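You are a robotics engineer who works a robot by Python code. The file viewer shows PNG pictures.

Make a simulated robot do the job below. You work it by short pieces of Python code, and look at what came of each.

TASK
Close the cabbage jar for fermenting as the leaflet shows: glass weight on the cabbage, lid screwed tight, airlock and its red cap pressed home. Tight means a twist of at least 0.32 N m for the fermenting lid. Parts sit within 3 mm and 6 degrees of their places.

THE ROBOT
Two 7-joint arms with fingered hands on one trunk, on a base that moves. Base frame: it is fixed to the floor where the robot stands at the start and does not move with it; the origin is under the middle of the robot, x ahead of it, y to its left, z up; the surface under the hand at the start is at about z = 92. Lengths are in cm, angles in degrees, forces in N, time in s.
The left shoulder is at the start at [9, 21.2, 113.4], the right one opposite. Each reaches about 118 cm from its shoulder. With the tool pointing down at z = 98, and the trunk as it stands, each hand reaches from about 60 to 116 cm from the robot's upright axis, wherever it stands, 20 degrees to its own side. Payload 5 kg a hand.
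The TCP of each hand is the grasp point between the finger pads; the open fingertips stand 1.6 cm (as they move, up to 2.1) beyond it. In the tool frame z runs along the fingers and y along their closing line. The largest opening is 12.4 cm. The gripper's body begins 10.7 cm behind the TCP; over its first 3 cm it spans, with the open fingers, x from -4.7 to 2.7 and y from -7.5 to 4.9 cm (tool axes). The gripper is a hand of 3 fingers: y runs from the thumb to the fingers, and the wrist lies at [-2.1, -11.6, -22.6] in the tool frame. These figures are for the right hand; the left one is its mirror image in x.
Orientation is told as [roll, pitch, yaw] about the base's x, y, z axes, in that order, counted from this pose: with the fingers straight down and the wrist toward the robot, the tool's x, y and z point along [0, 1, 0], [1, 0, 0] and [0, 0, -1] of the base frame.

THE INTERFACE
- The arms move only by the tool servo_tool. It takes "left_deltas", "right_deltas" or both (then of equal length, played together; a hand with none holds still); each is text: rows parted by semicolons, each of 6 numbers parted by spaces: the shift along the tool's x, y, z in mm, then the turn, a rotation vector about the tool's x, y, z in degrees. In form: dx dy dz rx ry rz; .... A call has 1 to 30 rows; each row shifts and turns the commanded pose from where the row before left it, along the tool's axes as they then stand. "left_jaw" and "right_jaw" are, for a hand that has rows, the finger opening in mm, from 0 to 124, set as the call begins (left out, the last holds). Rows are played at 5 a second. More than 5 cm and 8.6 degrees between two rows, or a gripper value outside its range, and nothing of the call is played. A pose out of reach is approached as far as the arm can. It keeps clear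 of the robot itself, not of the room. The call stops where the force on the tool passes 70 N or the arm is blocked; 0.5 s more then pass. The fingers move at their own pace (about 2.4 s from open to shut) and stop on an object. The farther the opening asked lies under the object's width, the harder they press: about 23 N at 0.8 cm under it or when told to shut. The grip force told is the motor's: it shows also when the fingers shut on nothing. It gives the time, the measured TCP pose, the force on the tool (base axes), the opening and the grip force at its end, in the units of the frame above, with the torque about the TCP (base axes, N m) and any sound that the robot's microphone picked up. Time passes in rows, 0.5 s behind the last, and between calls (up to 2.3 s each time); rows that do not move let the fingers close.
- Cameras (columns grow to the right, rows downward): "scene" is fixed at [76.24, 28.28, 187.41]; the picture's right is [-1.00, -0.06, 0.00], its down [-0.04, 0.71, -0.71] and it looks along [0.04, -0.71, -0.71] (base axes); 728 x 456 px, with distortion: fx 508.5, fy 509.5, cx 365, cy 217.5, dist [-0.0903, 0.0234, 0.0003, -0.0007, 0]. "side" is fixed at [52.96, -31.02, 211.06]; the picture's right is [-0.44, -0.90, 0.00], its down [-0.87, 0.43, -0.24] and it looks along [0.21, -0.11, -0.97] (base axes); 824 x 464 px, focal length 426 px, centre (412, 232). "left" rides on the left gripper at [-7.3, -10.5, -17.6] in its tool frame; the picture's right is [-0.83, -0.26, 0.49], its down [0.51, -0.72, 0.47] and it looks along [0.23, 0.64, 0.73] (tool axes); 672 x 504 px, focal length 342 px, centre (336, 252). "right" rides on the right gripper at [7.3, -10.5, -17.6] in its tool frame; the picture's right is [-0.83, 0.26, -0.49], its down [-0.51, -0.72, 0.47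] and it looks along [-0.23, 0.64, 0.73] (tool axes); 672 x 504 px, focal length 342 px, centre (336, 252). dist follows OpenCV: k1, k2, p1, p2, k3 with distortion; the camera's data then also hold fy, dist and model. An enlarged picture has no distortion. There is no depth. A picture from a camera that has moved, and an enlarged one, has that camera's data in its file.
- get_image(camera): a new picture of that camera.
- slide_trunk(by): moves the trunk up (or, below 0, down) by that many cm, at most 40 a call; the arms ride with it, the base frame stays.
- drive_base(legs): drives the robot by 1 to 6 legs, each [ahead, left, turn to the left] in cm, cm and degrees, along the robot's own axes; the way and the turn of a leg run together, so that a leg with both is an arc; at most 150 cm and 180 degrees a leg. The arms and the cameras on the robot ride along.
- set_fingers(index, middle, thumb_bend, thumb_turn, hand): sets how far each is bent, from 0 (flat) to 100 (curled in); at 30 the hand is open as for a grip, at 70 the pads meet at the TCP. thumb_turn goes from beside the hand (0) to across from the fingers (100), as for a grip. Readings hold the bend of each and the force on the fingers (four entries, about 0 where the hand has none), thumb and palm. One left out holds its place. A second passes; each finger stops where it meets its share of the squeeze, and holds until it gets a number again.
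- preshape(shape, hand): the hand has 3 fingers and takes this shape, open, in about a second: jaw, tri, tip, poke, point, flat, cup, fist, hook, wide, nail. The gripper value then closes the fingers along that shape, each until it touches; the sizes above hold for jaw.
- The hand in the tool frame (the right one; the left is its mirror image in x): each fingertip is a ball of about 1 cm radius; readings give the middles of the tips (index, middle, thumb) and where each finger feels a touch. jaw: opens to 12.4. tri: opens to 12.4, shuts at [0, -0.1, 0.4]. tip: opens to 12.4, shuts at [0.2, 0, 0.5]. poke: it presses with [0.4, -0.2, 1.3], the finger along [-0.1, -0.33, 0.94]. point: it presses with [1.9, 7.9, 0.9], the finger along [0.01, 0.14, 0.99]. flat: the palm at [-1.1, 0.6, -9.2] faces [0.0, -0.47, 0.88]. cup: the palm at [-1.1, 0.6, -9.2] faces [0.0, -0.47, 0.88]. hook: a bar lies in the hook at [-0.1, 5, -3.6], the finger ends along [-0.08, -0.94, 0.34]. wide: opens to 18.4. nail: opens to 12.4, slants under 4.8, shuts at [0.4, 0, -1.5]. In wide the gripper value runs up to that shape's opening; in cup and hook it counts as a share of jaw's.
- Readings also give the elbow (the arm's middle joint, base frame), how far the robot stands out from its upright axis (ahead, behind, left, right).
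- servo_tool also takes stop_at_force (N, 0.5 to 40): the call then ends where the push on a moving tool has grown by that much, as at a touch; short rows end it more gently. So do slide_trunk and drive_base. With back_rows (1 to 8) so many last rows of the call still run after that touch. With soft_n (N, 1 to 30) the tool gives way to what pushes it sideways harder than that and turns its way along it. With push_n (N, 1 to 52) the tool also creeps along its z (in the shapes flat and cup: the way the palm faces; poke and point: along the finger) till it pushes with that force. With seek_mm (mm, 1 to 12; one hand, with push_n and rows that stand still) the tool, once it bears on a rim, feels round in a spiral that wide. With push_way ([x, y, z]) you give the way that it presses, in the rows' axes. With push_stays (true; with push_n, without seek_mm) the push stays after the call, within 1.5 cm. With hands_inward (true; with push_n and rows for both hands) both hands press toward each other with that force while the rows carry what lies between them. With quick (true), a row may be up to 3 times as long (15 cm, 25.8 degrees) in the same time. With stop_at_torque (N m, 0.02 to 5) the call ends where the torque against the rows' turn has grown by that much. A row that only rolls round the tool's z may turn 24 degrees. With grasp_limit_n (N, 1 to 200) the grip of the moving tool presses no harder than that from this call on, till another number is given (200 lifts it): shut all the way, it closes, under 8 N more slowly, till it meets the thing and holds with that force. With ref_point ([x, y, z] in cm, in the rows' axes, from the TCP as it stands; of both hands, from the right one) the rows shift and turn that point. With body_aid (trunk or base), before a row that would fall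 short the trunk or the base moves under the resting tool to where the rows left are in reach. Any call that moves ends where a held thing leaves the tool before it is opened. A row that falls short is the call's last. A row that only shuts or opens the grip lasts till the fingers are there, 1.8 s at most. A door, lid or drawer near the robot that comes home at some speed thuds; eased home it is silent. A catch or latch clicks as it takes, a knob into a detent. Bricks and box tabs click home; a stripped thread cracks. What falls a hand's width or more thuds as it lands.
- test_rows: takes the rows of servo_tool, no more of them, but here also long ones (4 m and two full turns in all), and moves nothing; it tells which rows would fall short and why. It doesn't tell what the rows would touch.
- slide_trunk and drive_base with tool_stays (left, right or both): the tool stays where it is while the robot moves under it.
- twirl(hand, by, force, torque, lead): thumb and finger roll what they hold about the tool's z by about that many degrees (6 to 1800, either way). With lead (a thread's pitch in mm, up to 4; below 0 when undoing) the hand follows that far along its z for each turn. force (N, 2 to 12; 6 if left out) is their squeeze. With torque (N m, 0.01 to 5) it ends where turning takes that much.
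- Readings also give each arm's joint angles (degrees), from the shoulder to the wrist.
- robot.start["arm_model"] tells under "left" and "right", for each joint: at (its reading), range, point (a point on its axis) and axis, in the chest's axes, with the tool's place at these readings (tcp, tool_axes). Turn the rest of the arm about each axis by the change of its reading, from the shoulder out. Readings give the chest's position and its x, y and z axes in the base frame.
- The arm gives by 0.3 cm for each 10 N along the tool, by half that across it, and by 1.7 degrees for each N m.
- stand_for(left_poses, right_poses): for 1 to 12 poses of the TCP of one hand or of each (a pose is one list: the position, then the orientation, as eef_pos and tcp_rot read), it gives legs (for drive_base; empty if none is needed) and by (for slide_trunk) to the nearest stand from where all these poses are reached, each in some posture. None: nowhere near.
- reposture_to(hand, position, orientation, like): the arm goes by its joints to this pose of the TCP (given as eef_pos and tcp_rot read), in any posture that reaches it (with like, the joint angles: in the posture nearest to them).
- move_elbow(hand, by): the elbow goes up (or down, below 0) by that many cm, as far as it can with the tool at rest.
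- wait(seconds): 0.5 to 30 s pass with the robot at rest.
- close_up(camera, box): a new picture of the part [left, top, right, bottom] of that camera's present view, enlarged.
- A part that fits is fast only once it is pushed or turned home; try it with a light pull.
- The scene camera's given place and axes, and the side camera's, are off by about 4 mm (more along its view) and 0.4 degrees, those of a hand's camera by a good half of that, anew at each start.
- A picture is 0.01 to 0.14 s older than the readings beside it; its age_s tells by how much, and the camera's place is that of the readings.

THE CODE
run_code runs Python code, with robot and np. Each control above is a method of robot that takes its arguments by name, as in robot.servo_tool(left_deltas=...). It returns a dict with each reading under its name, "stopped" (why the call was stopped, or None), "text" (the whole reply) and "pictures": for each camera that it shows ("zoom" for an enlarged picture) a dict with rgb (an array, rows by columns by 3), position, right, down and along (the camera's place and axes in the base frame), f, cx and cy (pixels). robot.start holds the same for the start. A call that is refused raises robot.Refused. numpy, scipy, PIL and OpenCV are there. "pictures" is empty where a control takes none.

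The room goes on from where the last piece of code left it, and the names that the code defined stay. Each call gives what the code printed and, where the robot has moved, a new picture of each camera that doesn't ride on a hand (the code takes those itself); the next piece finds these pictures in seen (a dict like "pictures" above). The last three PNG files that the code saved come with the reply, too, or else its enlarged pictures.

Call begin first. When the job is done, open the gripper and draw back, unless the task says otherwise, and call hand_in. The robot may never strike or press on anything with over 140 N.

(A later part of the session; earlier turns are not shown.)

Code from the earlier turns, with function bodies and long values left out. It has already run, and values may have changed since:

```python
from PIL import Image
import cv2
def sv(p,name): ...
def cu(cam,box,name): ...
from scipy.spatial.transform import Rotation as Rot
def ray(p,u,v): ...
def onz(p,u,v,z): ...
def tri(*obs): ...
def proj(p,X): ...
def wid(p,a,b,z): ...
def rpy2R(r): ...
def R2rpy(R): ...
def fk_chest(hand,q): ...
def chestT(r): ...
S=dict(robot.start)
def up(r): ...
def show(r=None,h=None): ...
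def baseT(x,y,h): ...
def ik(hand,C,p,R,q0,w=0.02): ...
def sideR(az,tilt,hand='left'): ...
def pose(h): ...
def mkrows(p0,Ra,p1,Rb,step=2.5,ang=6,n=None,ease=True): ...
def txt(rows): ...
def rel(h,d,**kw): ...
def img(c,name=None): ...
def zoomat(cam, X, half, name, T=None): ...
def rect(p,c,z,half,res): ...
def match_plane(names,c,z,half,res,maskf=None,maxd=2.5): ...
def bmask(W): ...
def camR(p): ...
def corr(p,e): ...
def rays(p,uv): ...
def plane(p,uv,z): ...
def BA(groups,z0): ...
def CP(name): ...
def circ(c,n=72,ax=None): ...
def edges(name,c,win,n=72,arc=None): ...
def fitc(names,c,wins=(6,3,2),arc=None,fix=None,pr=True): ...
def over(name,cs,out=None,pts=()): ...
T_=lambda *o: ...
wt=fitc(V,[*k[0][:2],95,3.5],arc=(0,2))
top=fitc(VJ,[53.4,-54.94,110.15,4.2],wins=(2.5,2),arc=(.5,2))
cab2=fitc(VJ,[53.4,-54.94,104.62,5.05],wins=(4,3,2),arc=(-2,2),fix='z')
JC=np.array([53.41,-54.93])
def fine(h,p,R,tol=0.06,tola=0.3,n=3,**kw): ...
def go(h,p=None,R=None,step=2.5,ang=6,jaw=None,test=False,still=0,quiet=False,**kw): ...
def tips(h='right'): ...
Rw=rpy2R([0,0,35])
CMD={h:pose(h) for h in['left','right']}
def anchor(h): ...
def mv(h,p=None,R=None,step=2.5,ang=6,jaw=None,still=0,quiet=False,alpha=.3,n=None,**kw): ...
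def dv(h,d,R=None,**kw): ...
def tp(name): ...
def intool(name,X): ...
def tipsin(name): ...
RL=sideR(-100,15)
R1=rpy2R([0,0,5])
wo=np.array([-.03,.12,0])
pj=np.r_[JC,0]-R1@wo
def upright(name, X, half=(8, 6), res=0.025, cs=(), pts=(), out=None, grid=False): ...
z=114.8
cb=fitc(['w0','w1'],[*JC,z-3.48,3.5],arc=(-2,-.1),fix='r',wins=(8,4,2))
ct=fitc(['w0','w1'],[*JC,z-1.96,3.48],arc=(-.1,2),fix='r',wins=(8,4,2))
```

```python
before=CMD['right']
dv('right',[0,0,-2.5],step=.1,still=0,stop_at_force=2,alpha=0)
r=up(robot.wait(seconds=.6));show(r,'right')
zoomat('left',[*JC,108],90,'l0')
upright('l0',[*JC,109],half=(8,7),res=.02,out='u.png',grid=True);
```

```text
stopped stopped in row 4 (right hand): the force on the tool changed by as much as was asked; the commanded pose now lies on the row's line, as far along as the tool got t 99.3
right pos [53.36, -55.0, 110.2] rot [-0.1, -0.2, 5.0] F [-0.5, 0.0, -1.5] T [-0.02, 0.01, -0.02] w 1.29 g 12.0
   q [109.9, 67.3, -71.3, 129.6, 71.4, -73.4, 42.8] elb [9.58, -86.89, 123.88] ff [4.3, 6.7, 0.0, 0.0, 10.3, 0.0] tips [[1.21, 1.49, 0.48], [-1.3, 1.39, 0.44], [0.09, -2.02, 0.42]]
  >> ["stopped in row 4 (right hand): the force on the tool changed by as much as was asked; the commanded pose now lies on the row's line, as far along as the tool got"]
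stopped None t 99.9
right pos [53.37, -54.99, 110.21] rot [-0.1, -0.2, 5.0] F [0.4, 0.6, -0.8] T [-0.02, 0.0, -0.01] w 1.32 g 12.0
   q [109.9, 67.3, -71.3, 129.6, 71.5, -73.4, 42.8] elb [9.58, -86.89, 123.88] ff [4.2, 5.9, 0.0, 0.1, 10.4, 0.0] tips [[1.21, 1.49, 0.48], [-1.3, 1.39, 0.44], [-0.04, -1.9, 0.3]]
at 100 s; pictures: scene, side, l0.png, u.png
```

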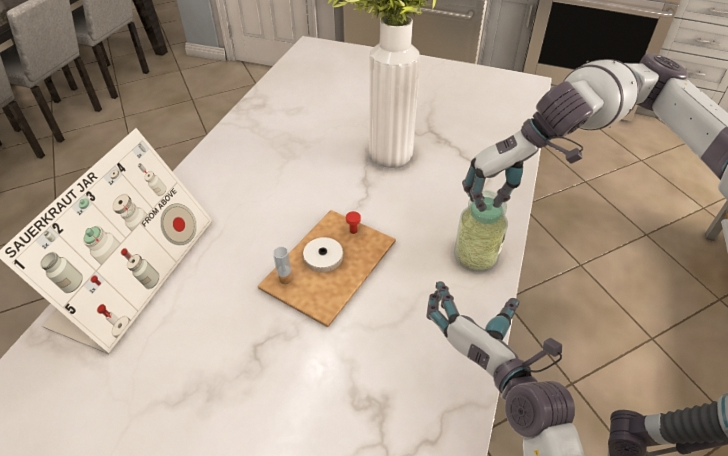

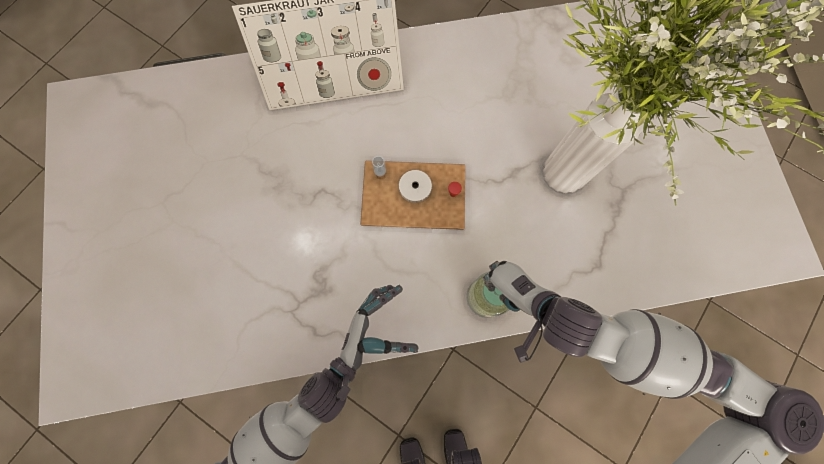

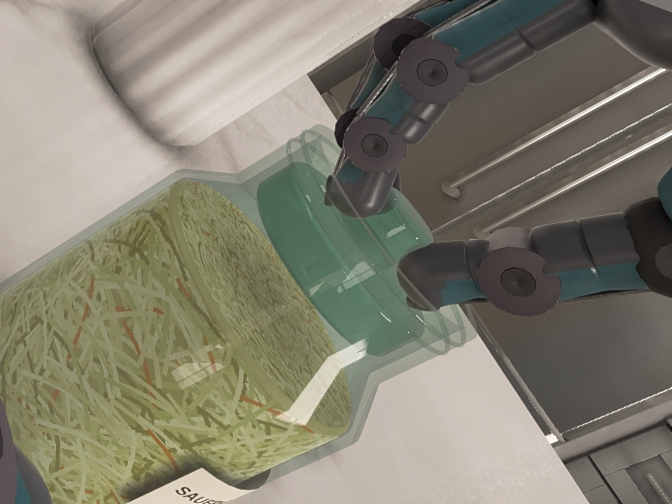

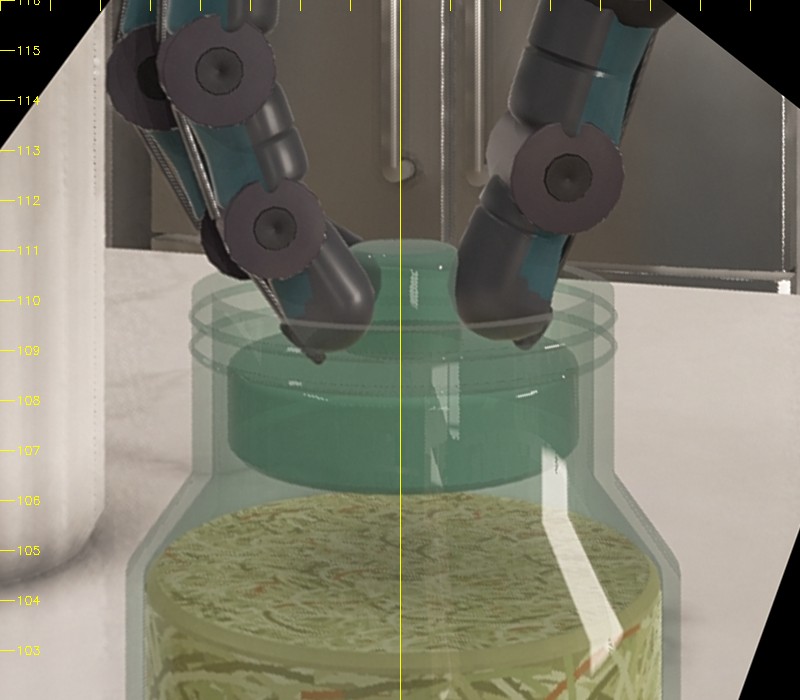

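```python
dv('right',[0,0,-2.3],step=.1,still=0,stop_at_force=3.5,alpha=0)
r=up(robot.wait(seconds=.6));show(r,'right')
zoomat('left',[*JC,108],90,'l0')
upright('l0',[*JC,109],half=(8,7),res=.02,out='u.png',grid=True);
```

```text
stopped stopped in row 4 (right hand): the force on the tool changed by as much as was asked; the commanded pose now lies on the row's line, as far along as the tool got t 101.1
right pos [53.35, -54.99, 110.21] rot [-0.1, -0.2, 5.0] F [0.3, -0.2, -1.4] T [0.03, -0.01, -0.02] w 1.32 g 12.2
   q [109.9, 67.3, -71.2, 129.6, 71.4, -73.5, 42.9] elb [9.58, -86.89, 123.88] ff [4.2, 5.9, 0.0, 0.1, 10.3, 0.0] tips [[1.21, 1.49, 0.48], [-1.3, 1.39, 0.44], [-0.04, -1.9, 0.3]]
  >> ["stopped in row 4 (right hand): the force on the tool changed by as much as was asked; the commanded pose now lies on the row's line, as far along as the tool got"]
stopped None t 101.7
right pos [53.36, -54.99, 110.22] rot [-0.1, -0.2, 5.0] F [-0.7, 0.7, -1.6] T [0.01, 0.02, -0.01] w 1.18 g 11.5
   q [109.9, 67.3, -71.2, 129.6, 71.4, -73.5, 42.8] elb [9.58, -86.89, 123.88] ff [3.7, 7.0, 0.0, 0.0, 10.4, 0.0] tips [[1.21, 1.49, 0.48], [-1.3, 1.39, 0.44], [-0.02, -1.91, 0.33]]
at 102 s; pictures: scene, side, l0.png, u.png
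```

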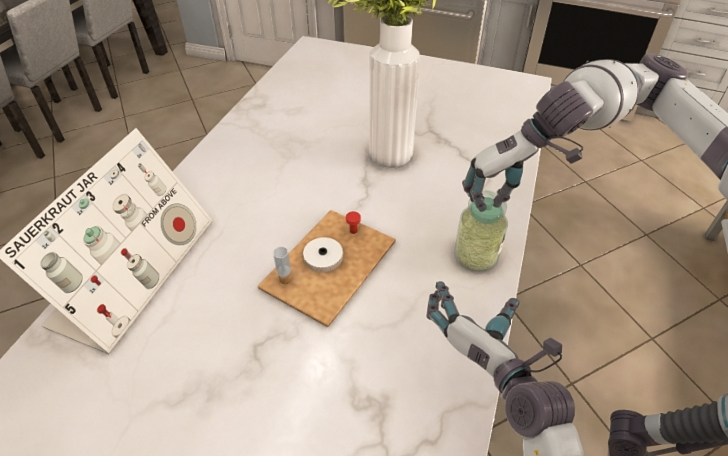

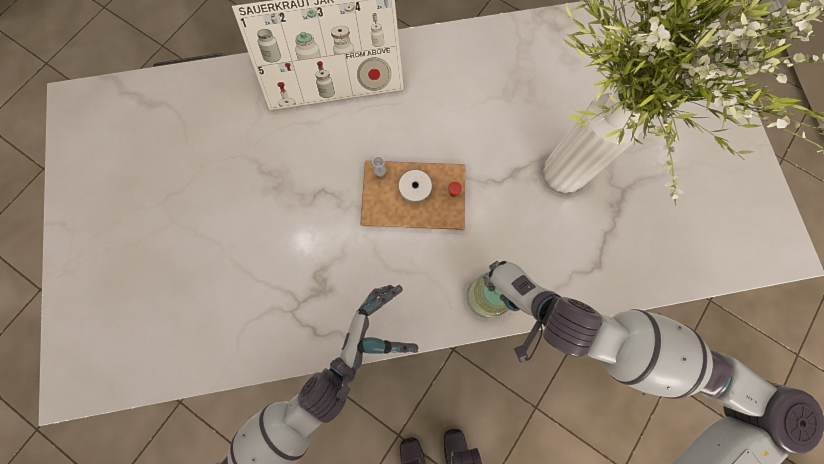

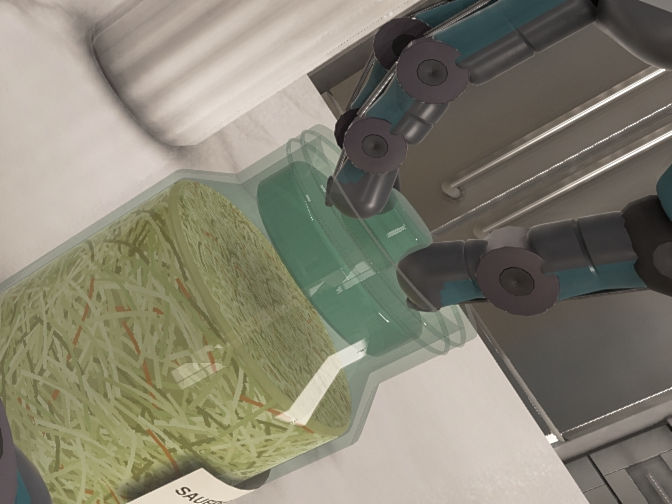

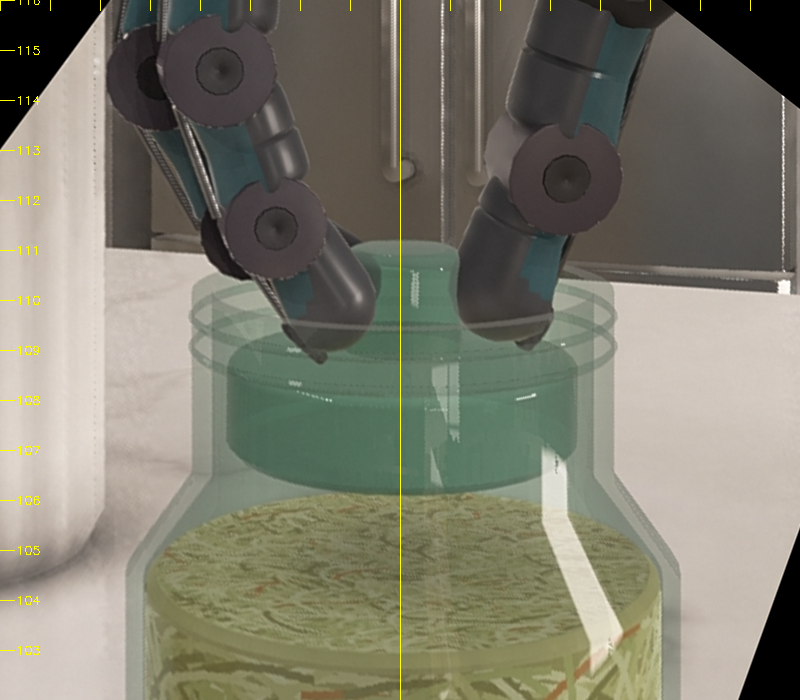

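```python
r=up(robot.servo_tool(right_deltas='0 0 0.7 0 0 0;0 0 0.7 0 0 0;0 0 0 0 0 0;0 0 0 0 0 0;0 0 0 0 0 0;0 0 0 0 0 0'));print('\n'.join(l for l in r['text'].split('\n') if not l.startswith('left')))
zoomat('right',[*JC,109],85,'w0');zoomat('scene',[*JC,110],38,'w1');zoomat('side',[*JC,110],38,'w2')
r=up(robot.servo_tool(right_deltas='0 0 -1.4 0 0 0;0 0 0 0 0 0;0 0 0 0 0 0;0 0 0 0 0 0'));show(r,'right')
```

```text
time: 103.0
right_eef_pos: [53.36, -54.98, 110.16]
right_tcp_rot: [-0.1, -0.5, 5.0]
right_wrist_force: [-1.1, 0.0, 1.3]
right_mean force: [-0.28, -0.19, 1.62]
right_ft_torque: [-0.01, -0.12, 0.0]
right_gripper_width: 1.18
right_grip_force: 12.5
right_shape: tri
right_bend: [67.0, 67.0, 65.0, 100.0]
right_finger forces: [3.7, 10.4, 0.1, 0.0, 10.5, 0.1]
right_fingertips: [[1.21, 1.49, 0.48], [-1.3, 1.39, 0.44], [-0.03, -1.97, 0.35]]
right_touch: [[0.68, 0.94, 0.42], [-0.93, 0.78, 0.52], [-0.07, -1.15, 0.4]]
right_joint angles: [109.7, 67.3, -71.2, 129.7, 71.1, -73.3, 42.9]
right_elbow: [9.58, -86.89, 123.88]
right joints allow a turn about the tool's z of: [140.0, -210.0]
trunk travel left (down, up): [-44.3, 12.0]
robot x, y, heading: [-0.36, -17.69, -15.9]
stands out: [68.7, 26.0, 67.8, 72.4]
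chest position: [4.62, -19.24, 125.84]
chest axes: [[0.8623, -0.2452, -0.443], [0.2735, 0.9619, 0.0], [0.4261, -0.1211, 0.8965]]
stopped None t 103.9
right pos [53.34, -54.99, 110.2] rot [0.0, -0.3, 5.0] F [-1.3, 0.4, -1.9] T [0.01, 0.02, 0.02] w 1.18 g 11.9
   q [109.8, 67.3, -71.1, 129.6, 71.4, -73.5, 42.8] elb [9.58, -86.89, 123.88] ff [3.8, 7.2, 0.0, 0.0, 10.4, 0.1] tips [[1.21, 1.49, 0.48], [-1.3, 1.39, 0.44], [0.0, -1.85, 0.43]]
at 104 s; pictures: scene, side, w0.png, w1.png, w2.png
```

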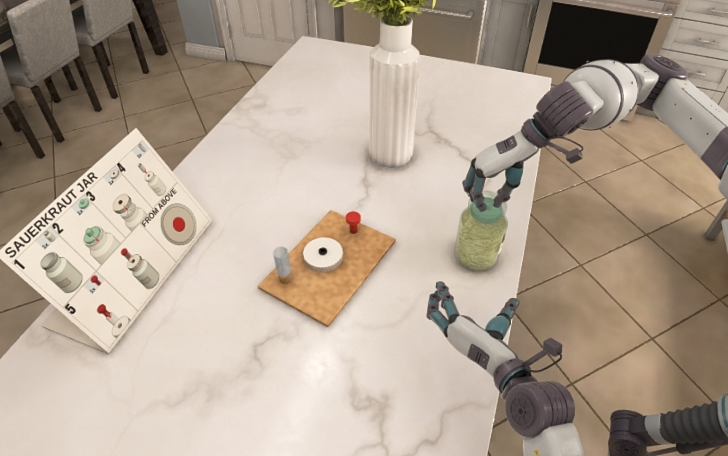

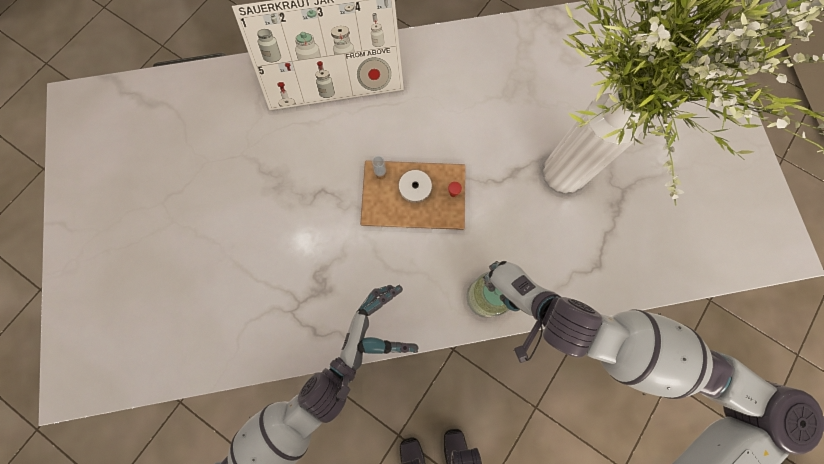

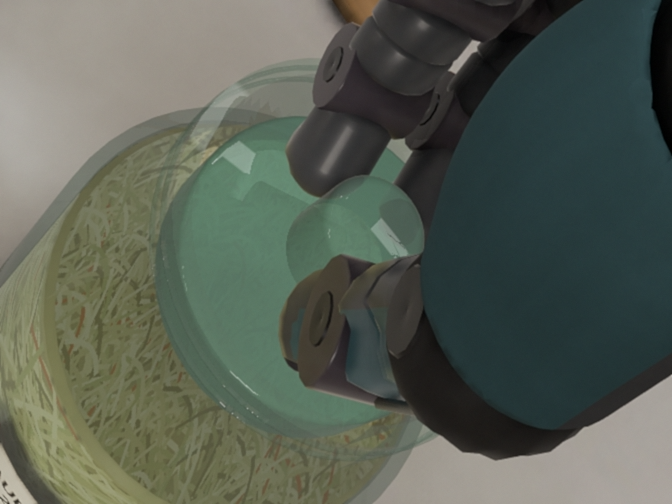

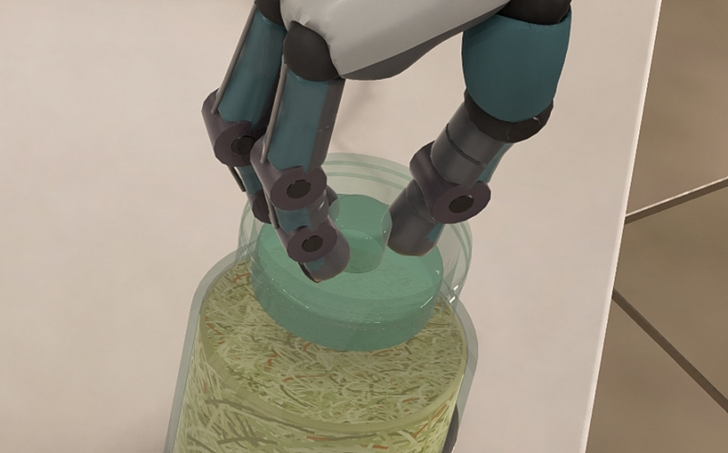

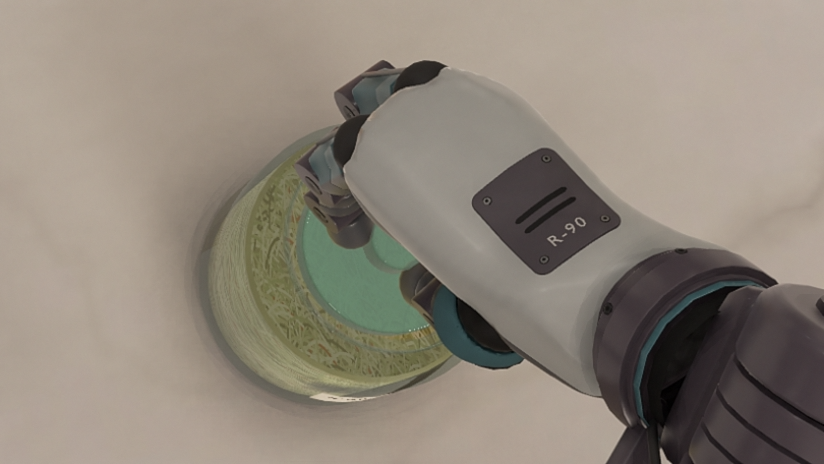

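```python
CMD['right']=(np.array([53.36,-54.99,110.25]),R1)
dv('right',[0,0,4.5],step=.4,quiet=True,alpha=0)
dv('right',[0,0,3.5],step=1,quiet=True)
mv('right',[90.62,-40.18,118],Rw,step=2,quiet=True)
mv('right',[90.62,-40.18,98],Rw,step=1.5,quiet=True)
mv('right',[90.62,-40.18,96.4],Rw,step=.1,stop_at_force=3.5)
```

```text
stopped stopped in row 17 (right hand): the force on the tool changed by as much as was asked; the commanded pose now lies on the row's line, as far along as the tool got t 120.9
right pos [90.59, -40.18, 96.84] rot [-0.3, -0.2, 35.0] F [-0.1, 0.5, -1.0] T [-0.01, -0.02, -0.03] w 1.35 g 12.0
   q [103.7, 18.9, -73.2, 62.6, 80.1, -58.9, -11.3] elb [40.83, -64.45, 116.1] ff [6.2, 8.1, 0.1, 0.0, 11.2, 0.1] tips [[1.21, 1.52, 0.45], [-1.3, 1.39, 0.44], [0.0, -1.85, 0.43]]
  >> ["stopped in row 17 (right hand): the force on the tool changed by as much as was asked; the commanded pose now lies on the row's line, as far along as the tool got"]
at 121 s; pictures: scene, side
```

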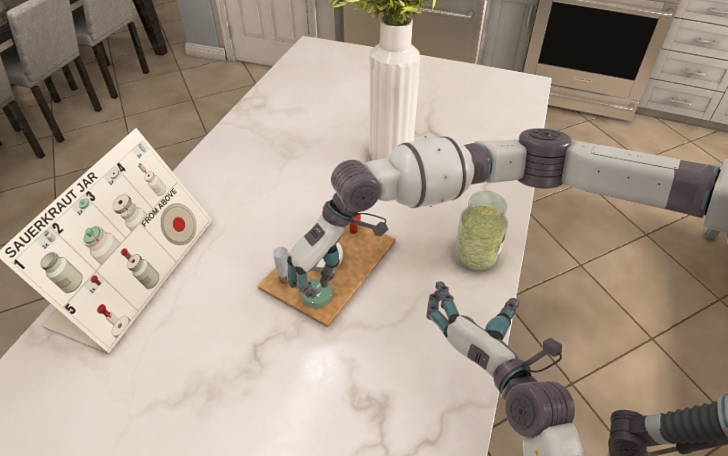

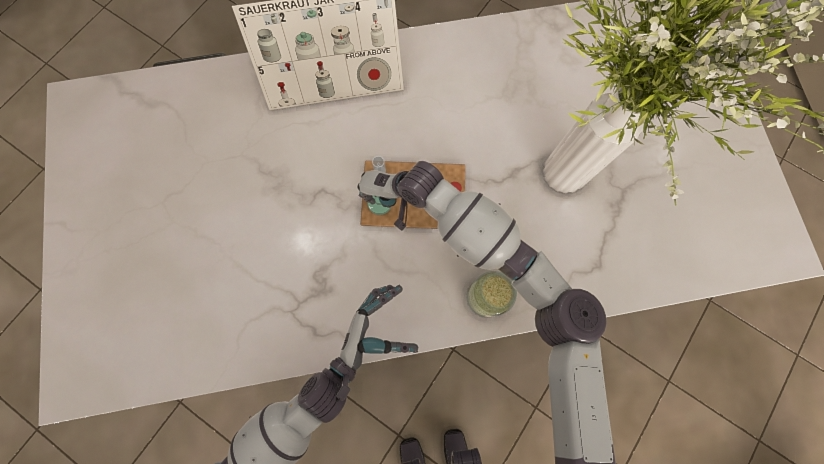

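```python
def jaw(h,w,n=1,**kw):
    r=up(robot.servo_tool(**{h+'_deltas':';'.join(['0 0 0 0 0 0']*n),h+'_jaw':w},**kw));return r
jaw('right',40,2)
dv('right',[0,0,12],step=1.5,quiet=True)
up(robot.preshape(shape='tip',hand='right'));jaw('right',19,2);print(S['right_fingertips'],S['right_gripper_width'])
t19=np.array(S['right_fingertips'])
jaw('right',36,2);print(S['right_fingertips'])
zoomat('right',[90.7,-40.1,95],70,'w0')
c=fitc(['w0'],wt,arc=(-.2,2),fix='rz',wins=(10,5,2));print('vs model',np.round(c-wt,2))
over('w0',[c],'w0.png');
```

```text
[[0.18, 1.88, 0.51], [-1.26, -0.43, -5.6], [-0.01, -1.99, 0.46]] 1.86
[[0.14, 2.7, 0.54], [-1.31, -0.54, -5.59], [0.02, -2.75, 0.48]]
[ 90.86 -40.05  94.82   3.48] inl 41 / 41
vs model [0.12 0.1  0.   0.  ]
at 130 s; pictures: scene, side, w0.png
```

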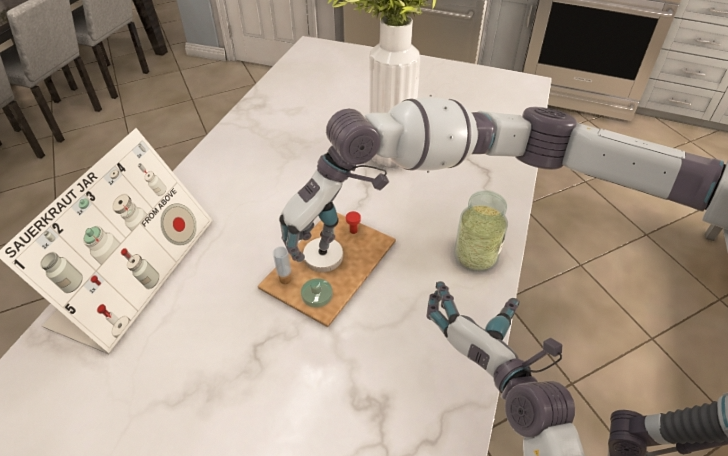

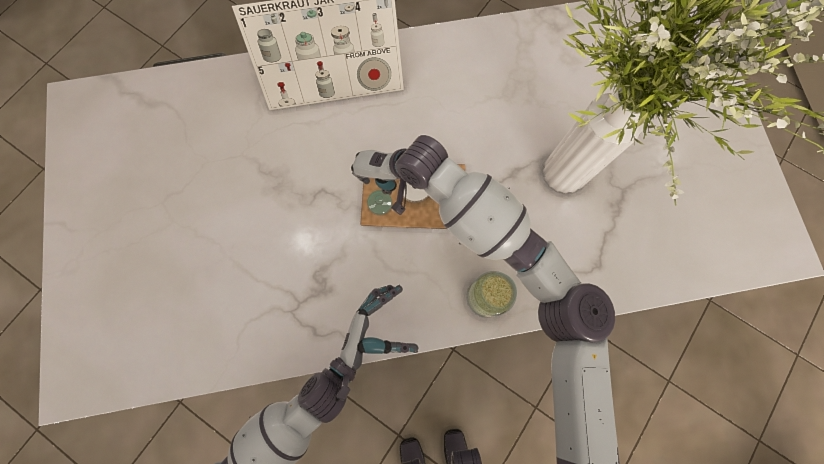

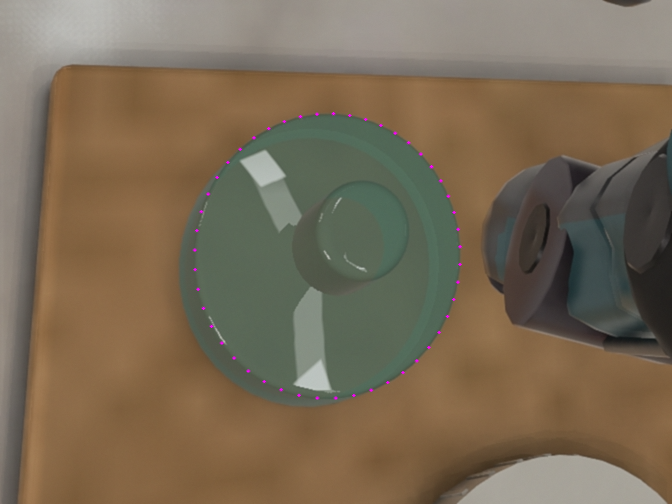

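```python
TX=Rot.from_euler('x',-2.5,degrees=True).as_matrix()
Rw2=Rw@TX;po=np.array([.08,-.05,.5])
tg=np.array([90.78,-40.1,96.68])-Rw2@po
mv('right',tg+[0,0,3],Rw2,step=1.5,quiet=True)
mv('right',tg,Rw2,step=.6,still=2,stop_at_force=4)
zoomat('right',[90.7,-40.1,97],80,'w0');zoomat('scene',[90.7,-40.1,98],38,'w1')
c=fitc(['w0'],wt,arc=(-.4,2),fix='rz',wins=(8,4,2));print('vs model',np.round(c-wt,2),'in tool',intool('w0',[*c[:2],96.68]),tp('w0')[0])
kn=fitc(['w0'],[*c[:2],96.98,1.15],arc=(0,2),fix='xyr',wins=(6,3,2))
c2_=fitc(['w1'],wt,arc=(-2,2),fix='rz',wins=(8,4,2))
over('w0',[c,kn],'w0.png',pts=tipsin('w0'));over('w1',[c2_,kn],'w1.png',pts=tipsin('w0'));
```

```text
stopped None t 134.0
right pos [90.88, -40.07, 97.2] rot [-0.1, -2.6, 34.9] F [-0.4, -0.5, 0.3] T [-0.01, -0.01, 0.02] w 3.3 g 0.1
   q [103.1, 19.7, -71.8, 63.8, 80.0, -57.4, -11.5] elb [40.63, -65.0, 115.13] ff [0.0, 0.1, 0.0, 0.0, 0.0, 0.0] tips [[0.14, 2.7, 0.54], [-1.31, -0.54, -5.59], [0.02, -2.75, 0.48]]
[ 90.9  -40.08  94.82   3.48] inl 24 / 25
vs model [0.15 0.07 0.   0.  ] in tool [ 0.08 -0.06  0.49] [ 90.97750947 -40.12412443  97.17419729]
[ 90.9  -40.08  96.96   1.15] inl 34 / 34
[ 90.82 -40.16  94.82   3.48] inl 54 / 63
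at 134 s; pictures: scene, side, w0.png, w1.png
```

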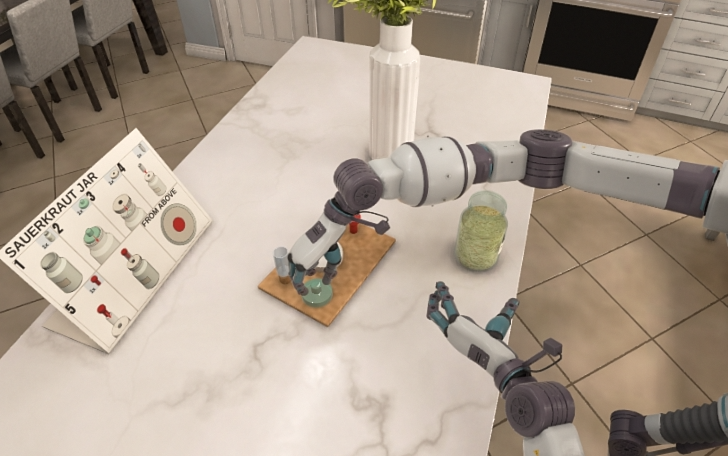

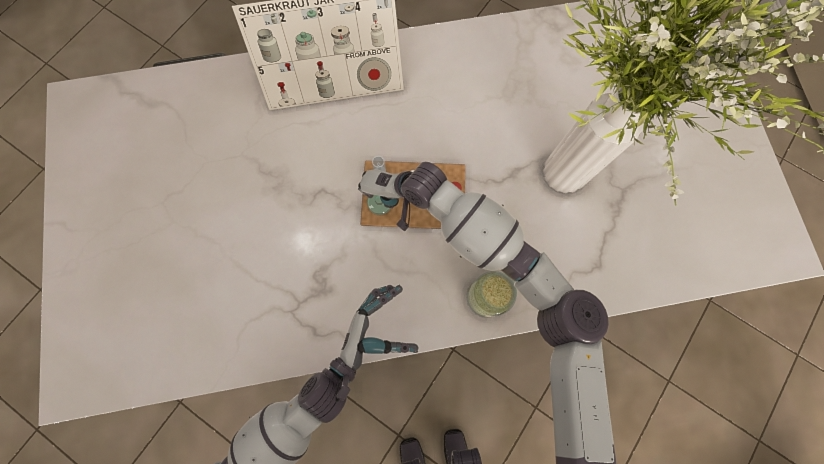

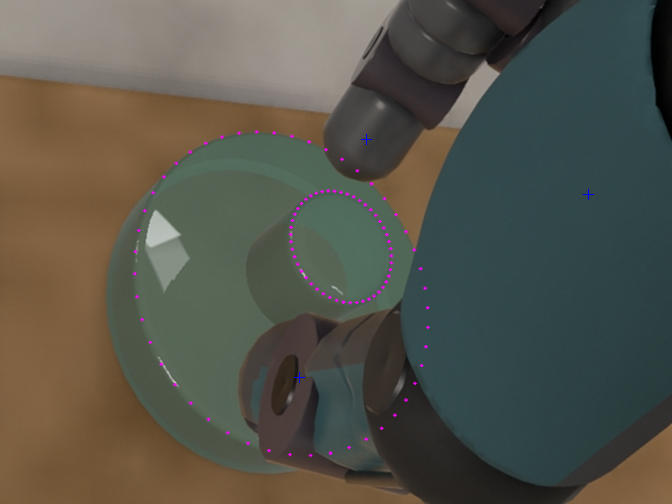

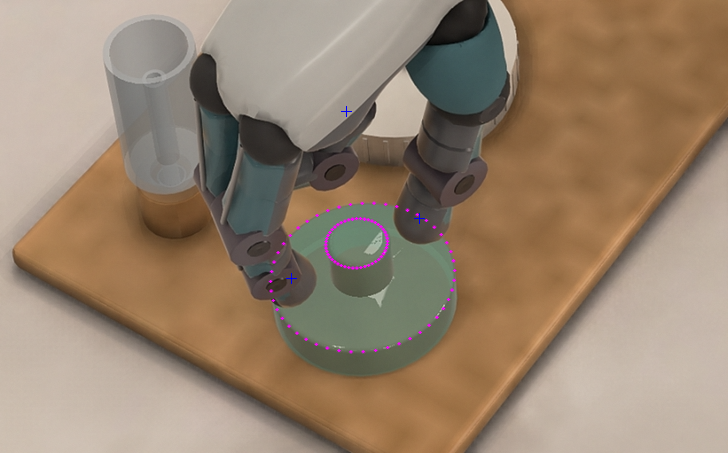

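```python
dv('right',[0,0,-.08],quiet=True,alpha=0)
jaw('right',0,3,grasp_limit_n=10);up(robot.wait(seconds=.8));show(S,'right')
dv('right',[0,0,2],step=.4,still=3,alpha=0)
def wcheck(z):
    zoomat('right',[*CMD['right'][0][:2],z],80,'w0');zoomat('scene',[*CMD['right'][0][:2],z],38,'w1')
    p,R=tp('w0');c0=p+R@np.array([.08,-.05,.5])
    c=fitc(['w0','w1'],[*c0[:2],c0[2]-1.8,3.48],arc=(-.3,2),fix='r',wins=(8,4,2));print('in tool',intool('w0',c))
    cb=fitc(['w0','w1'],[*c0[:2],c0[2]-3.3,3.5],arc=(-2,-.2),fix='r',wins=(8,4,2));print('in tool',intool('w0',cb))
    Image.fromarray(np.hstack([over(n,[c,cb])[:453,:672] for n in['w0','w1']])).save('o.png')
wcheck(99);up(robot.wait(seconds=5));wcheck(99)
```

```text
stopped None t 137.2
right pos [90.85, -40.17, 97.09] rot [0.0, -2.5, 34.9] F [0.8, -1.2, 0.6] T [0.0, 0.01, -0.01] w 1.73 g 9.8
   q [103.0, 19.7, -71.8, 63.8, 80.0, -57.3, -11.4] elb [40.52, -64.68, 115.31] ff [8.4, 0.0, 0.0, 0.0, 8.8, 0.0] tips [[0.27, 1.64, 0.55], [-1.27, -0.32, -7.09], [0.02, -2.06, 0.31]]
stopped None t 139.3
right pos [91.06, -40.15, 99.12] rot [0.0, -2.5, 34.9] F [-0.1, 0.6, -2.8] T [0.06, -0.02, 0.01] w 1.69 g 10.0
   q [104.1, 19.6, -71.2, 63.9, 80.2, -58.8, -11.1] elb [40.54, -64.91, 116.63] ff [8.4, 0.0, 0.1, 0.0, 8.5, 0.0] tips [[0.27, 1.64, 0.55], [-1.27, -0.32, -7.09], [0.02, -2.06, 0.31]]
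[ 90.91 -40.15  96.79   3.48] inl 47 / 58
in tool [ 0.06 -0.12  2.31]
[ 90.9  -40.15  95.28   3.5 ] inl 64 / 64
in tool [ 0.07 -0.2   3.81]
[ 90.87 -40.09  96.76   3.48] inl 49 / 56
in tool [ 0.12 -0.11  2.31]
[ 90.86 -40.1   95.27   3.5 ] inl 64 / 64
in tool [ 0.12 -0.2   3.81]
at 144 s; pictures: scene, side, w0.png, w1.png, o.png
```

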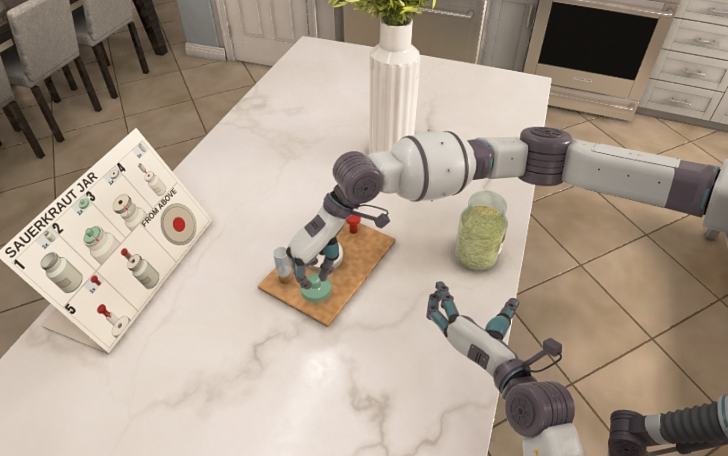

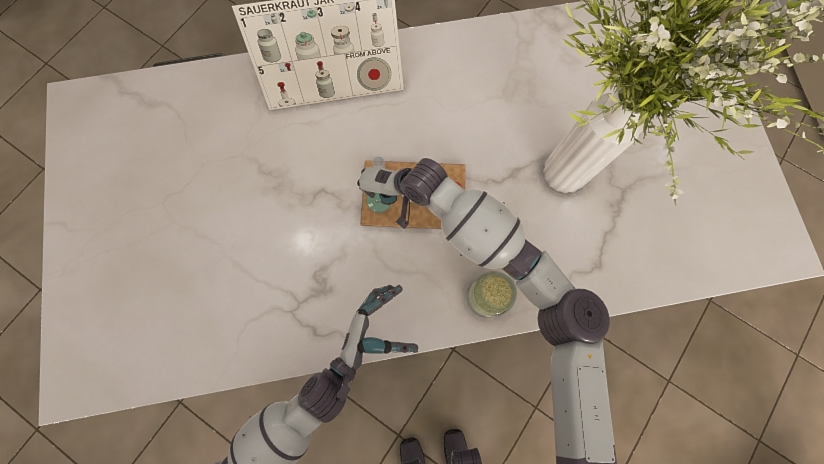

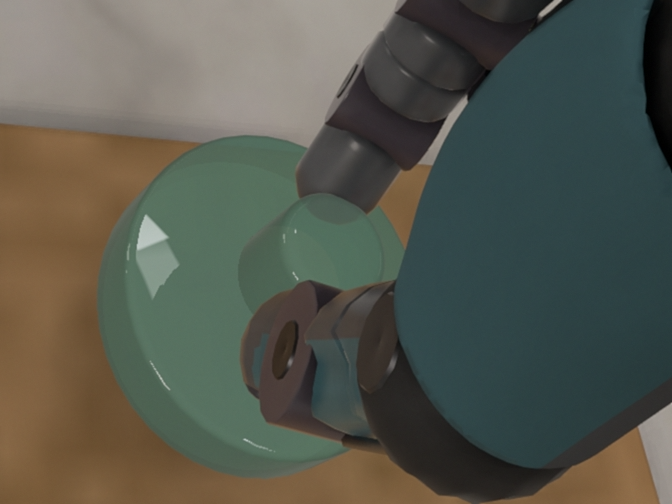

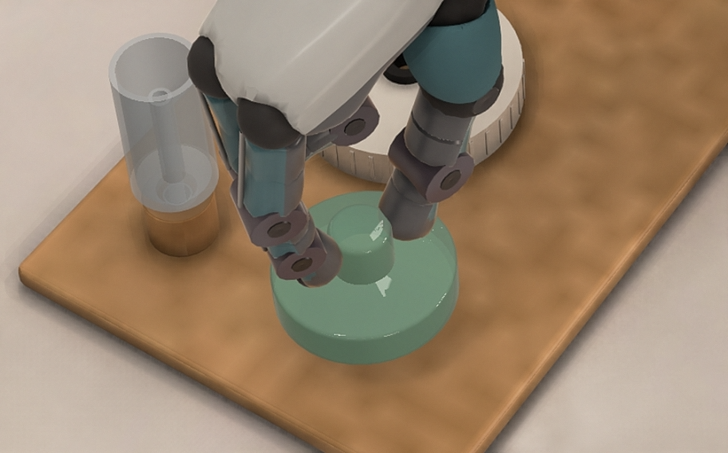

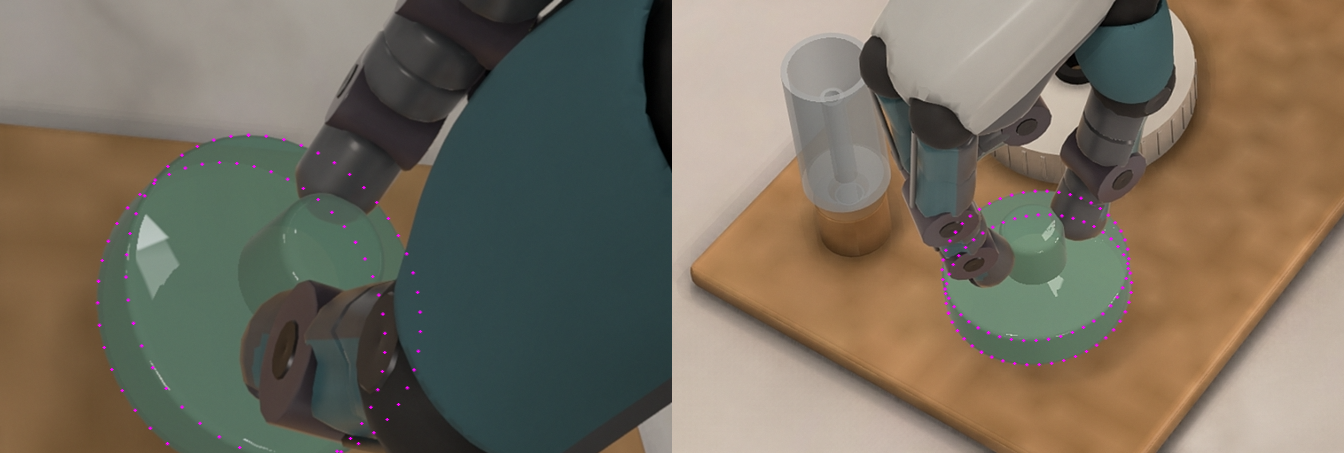

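```python
dv('right',[0,0,17.5],step=1.2,quiet=True)
R1=rpy2R([0,0,5])@TX;wo=np.array([.1,-.17,3.3])
pj=np.r_[JC,0]-R1@wo
mv('right',[pj[0],pj[1],116.6],R1,step=1.7,quiet=True)
mv('right',[pj[0],pj[1],114.8],R1,step=.6,still=3)
wcheck(111)
zoomat('left',[*JC,110],100,'l0')
upright('l0',[*JC,111],half=(8,7),res=.02,out='u.png',grid=True);
```

```text
stopped None t 155.0
right pos [53.46, -55.01, 114.78] rot [0.3, -2.3, 5.1] F [-0.1, 0.0, -1.7] T [0.0, -0.01, 0.01] w 1.78 g 9.8
   q [109.5, 66.8, -65.7, 128.9, 74.1, -75.8, 41.8] elb [9.91, -87.06, 124.52] ff [9.2, 0.0, 0.0, 0.1, 9.2, 0.0] tips [[0.22, 1.62, 0.5], [-1.27, -0.32, -7.09], [0.07, -2.18, 0.24]]
[ 53.39 -54.94 112.5    3.48] inl 41 / 51
in tool [ 0.12 -0.17  2.27]
[ 53.38 -54.95 111.04   3.5 ] inl 62 / 63
in tool [ 0.11 -0.24  3.73]
at 155 s; pictures: scene, side, o.png, l0.png, u.png
```

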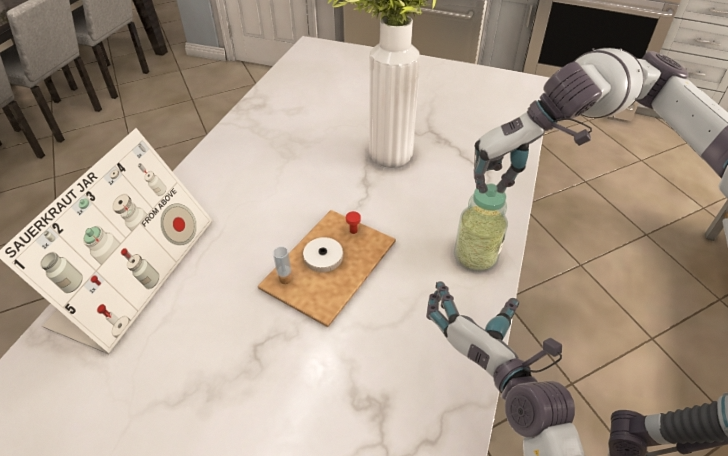

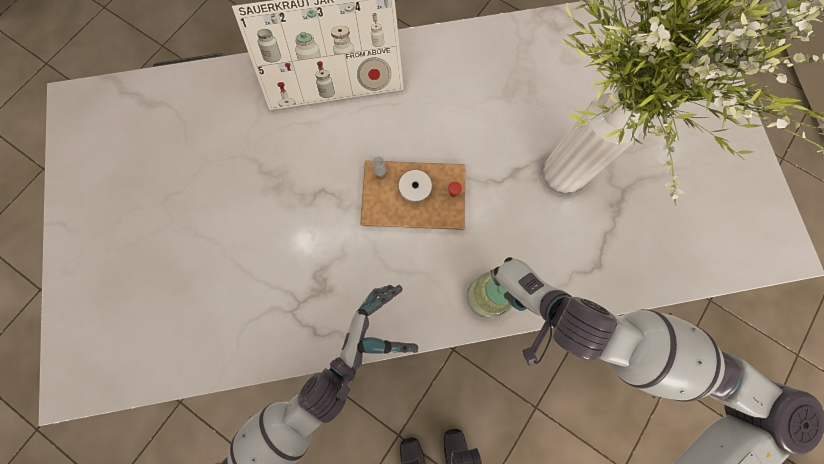

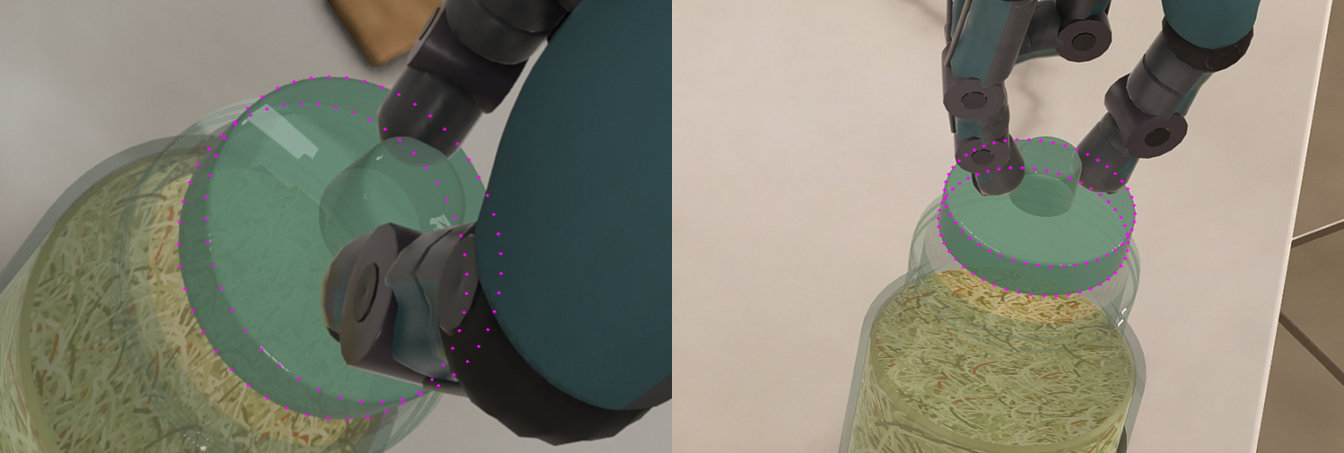

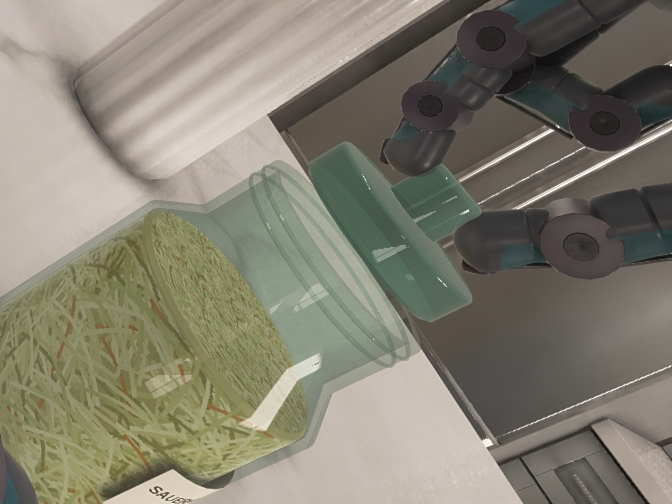

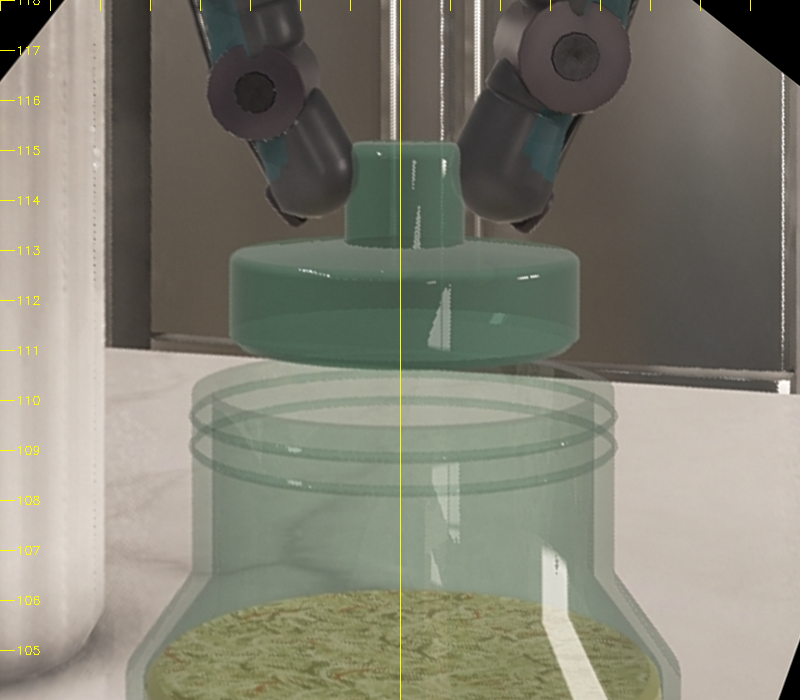

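```python
dv('right',[0,0,-4.2],step=.3,stop_at_force=3,alpha=0,quiet=True)
if not S['stopped']: dv('right',[0,0,-2.4],step=.09,stop_at_force=2.5,alpha=0)
r=up(robot.wait(seconds=.6));show(r,'right')
wcheck(107)
zoomat('left',[*JC,108],90,'l0')
upright('l0',[*JC,109],half=(8,7),res=.02,out='u.png',grid=True);
```

```text
stopped stopped in row 19 (right hand): the force on the tool changed by as much as was asked; the commanded pose now lies on the row's line, as far along as the tool got t 163.1
right pos [53.43, -54.94, 109.08] rot [0.3, -2.2, 5.1] F [0.0, 0.7, -0.5] T [-0.01, 0.03, -0.01] w 1.76 g 10.8
   q [105.5, 68.1, -69.0, 130.4, 68.4, -71.1, 43.1] elb [8.58, -87.23, 122.53] ff [10.9, 0.0, 0.0, 0.0, 11.3, 0.1] tips [[0.22, 1.62, 0.5], [-1.27, -0.32, -7.09], [0.07, -2.18, 0.24]]
  >> ["stopped in row 19 (right hand): the force on the tool changed by as much as was asked; the commanded pose now lies on the row's line, as far along as the tool got"]
stopped None t 163.7
right pos [53.43, -54.94, 109.08] rot [0.3, -2.2, 5.1] F [-0.6, 0.8, -0.8] T [-0.02, 0.04, -0.01] w 1.76 g 10.5
   q [105.5, 68.1, -69.0, 130.4, 68.4, -71.1, 43.1] elb [8.58, -87.23, 122.53] ff [10.9, 0.0, 0.1, 0.1, 11.3, 0.0] tips [[0.22, 1.62, 0.5], [-1.27, -0.32, -7.09], [0.07, -2.18, 0.24]]
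[ 53.47 -54.76 107.03   3.48] inl 41 / 52
in tool [ 0.17 -0.29  2.1 ]
[ 53.6  -54.81 105.36   3.5 ] inl 43 / 51
in tool [ 0.1  -0.23  3.77]
at 164 s; pictures: scene, side, o.png, l0.png, u.png
```

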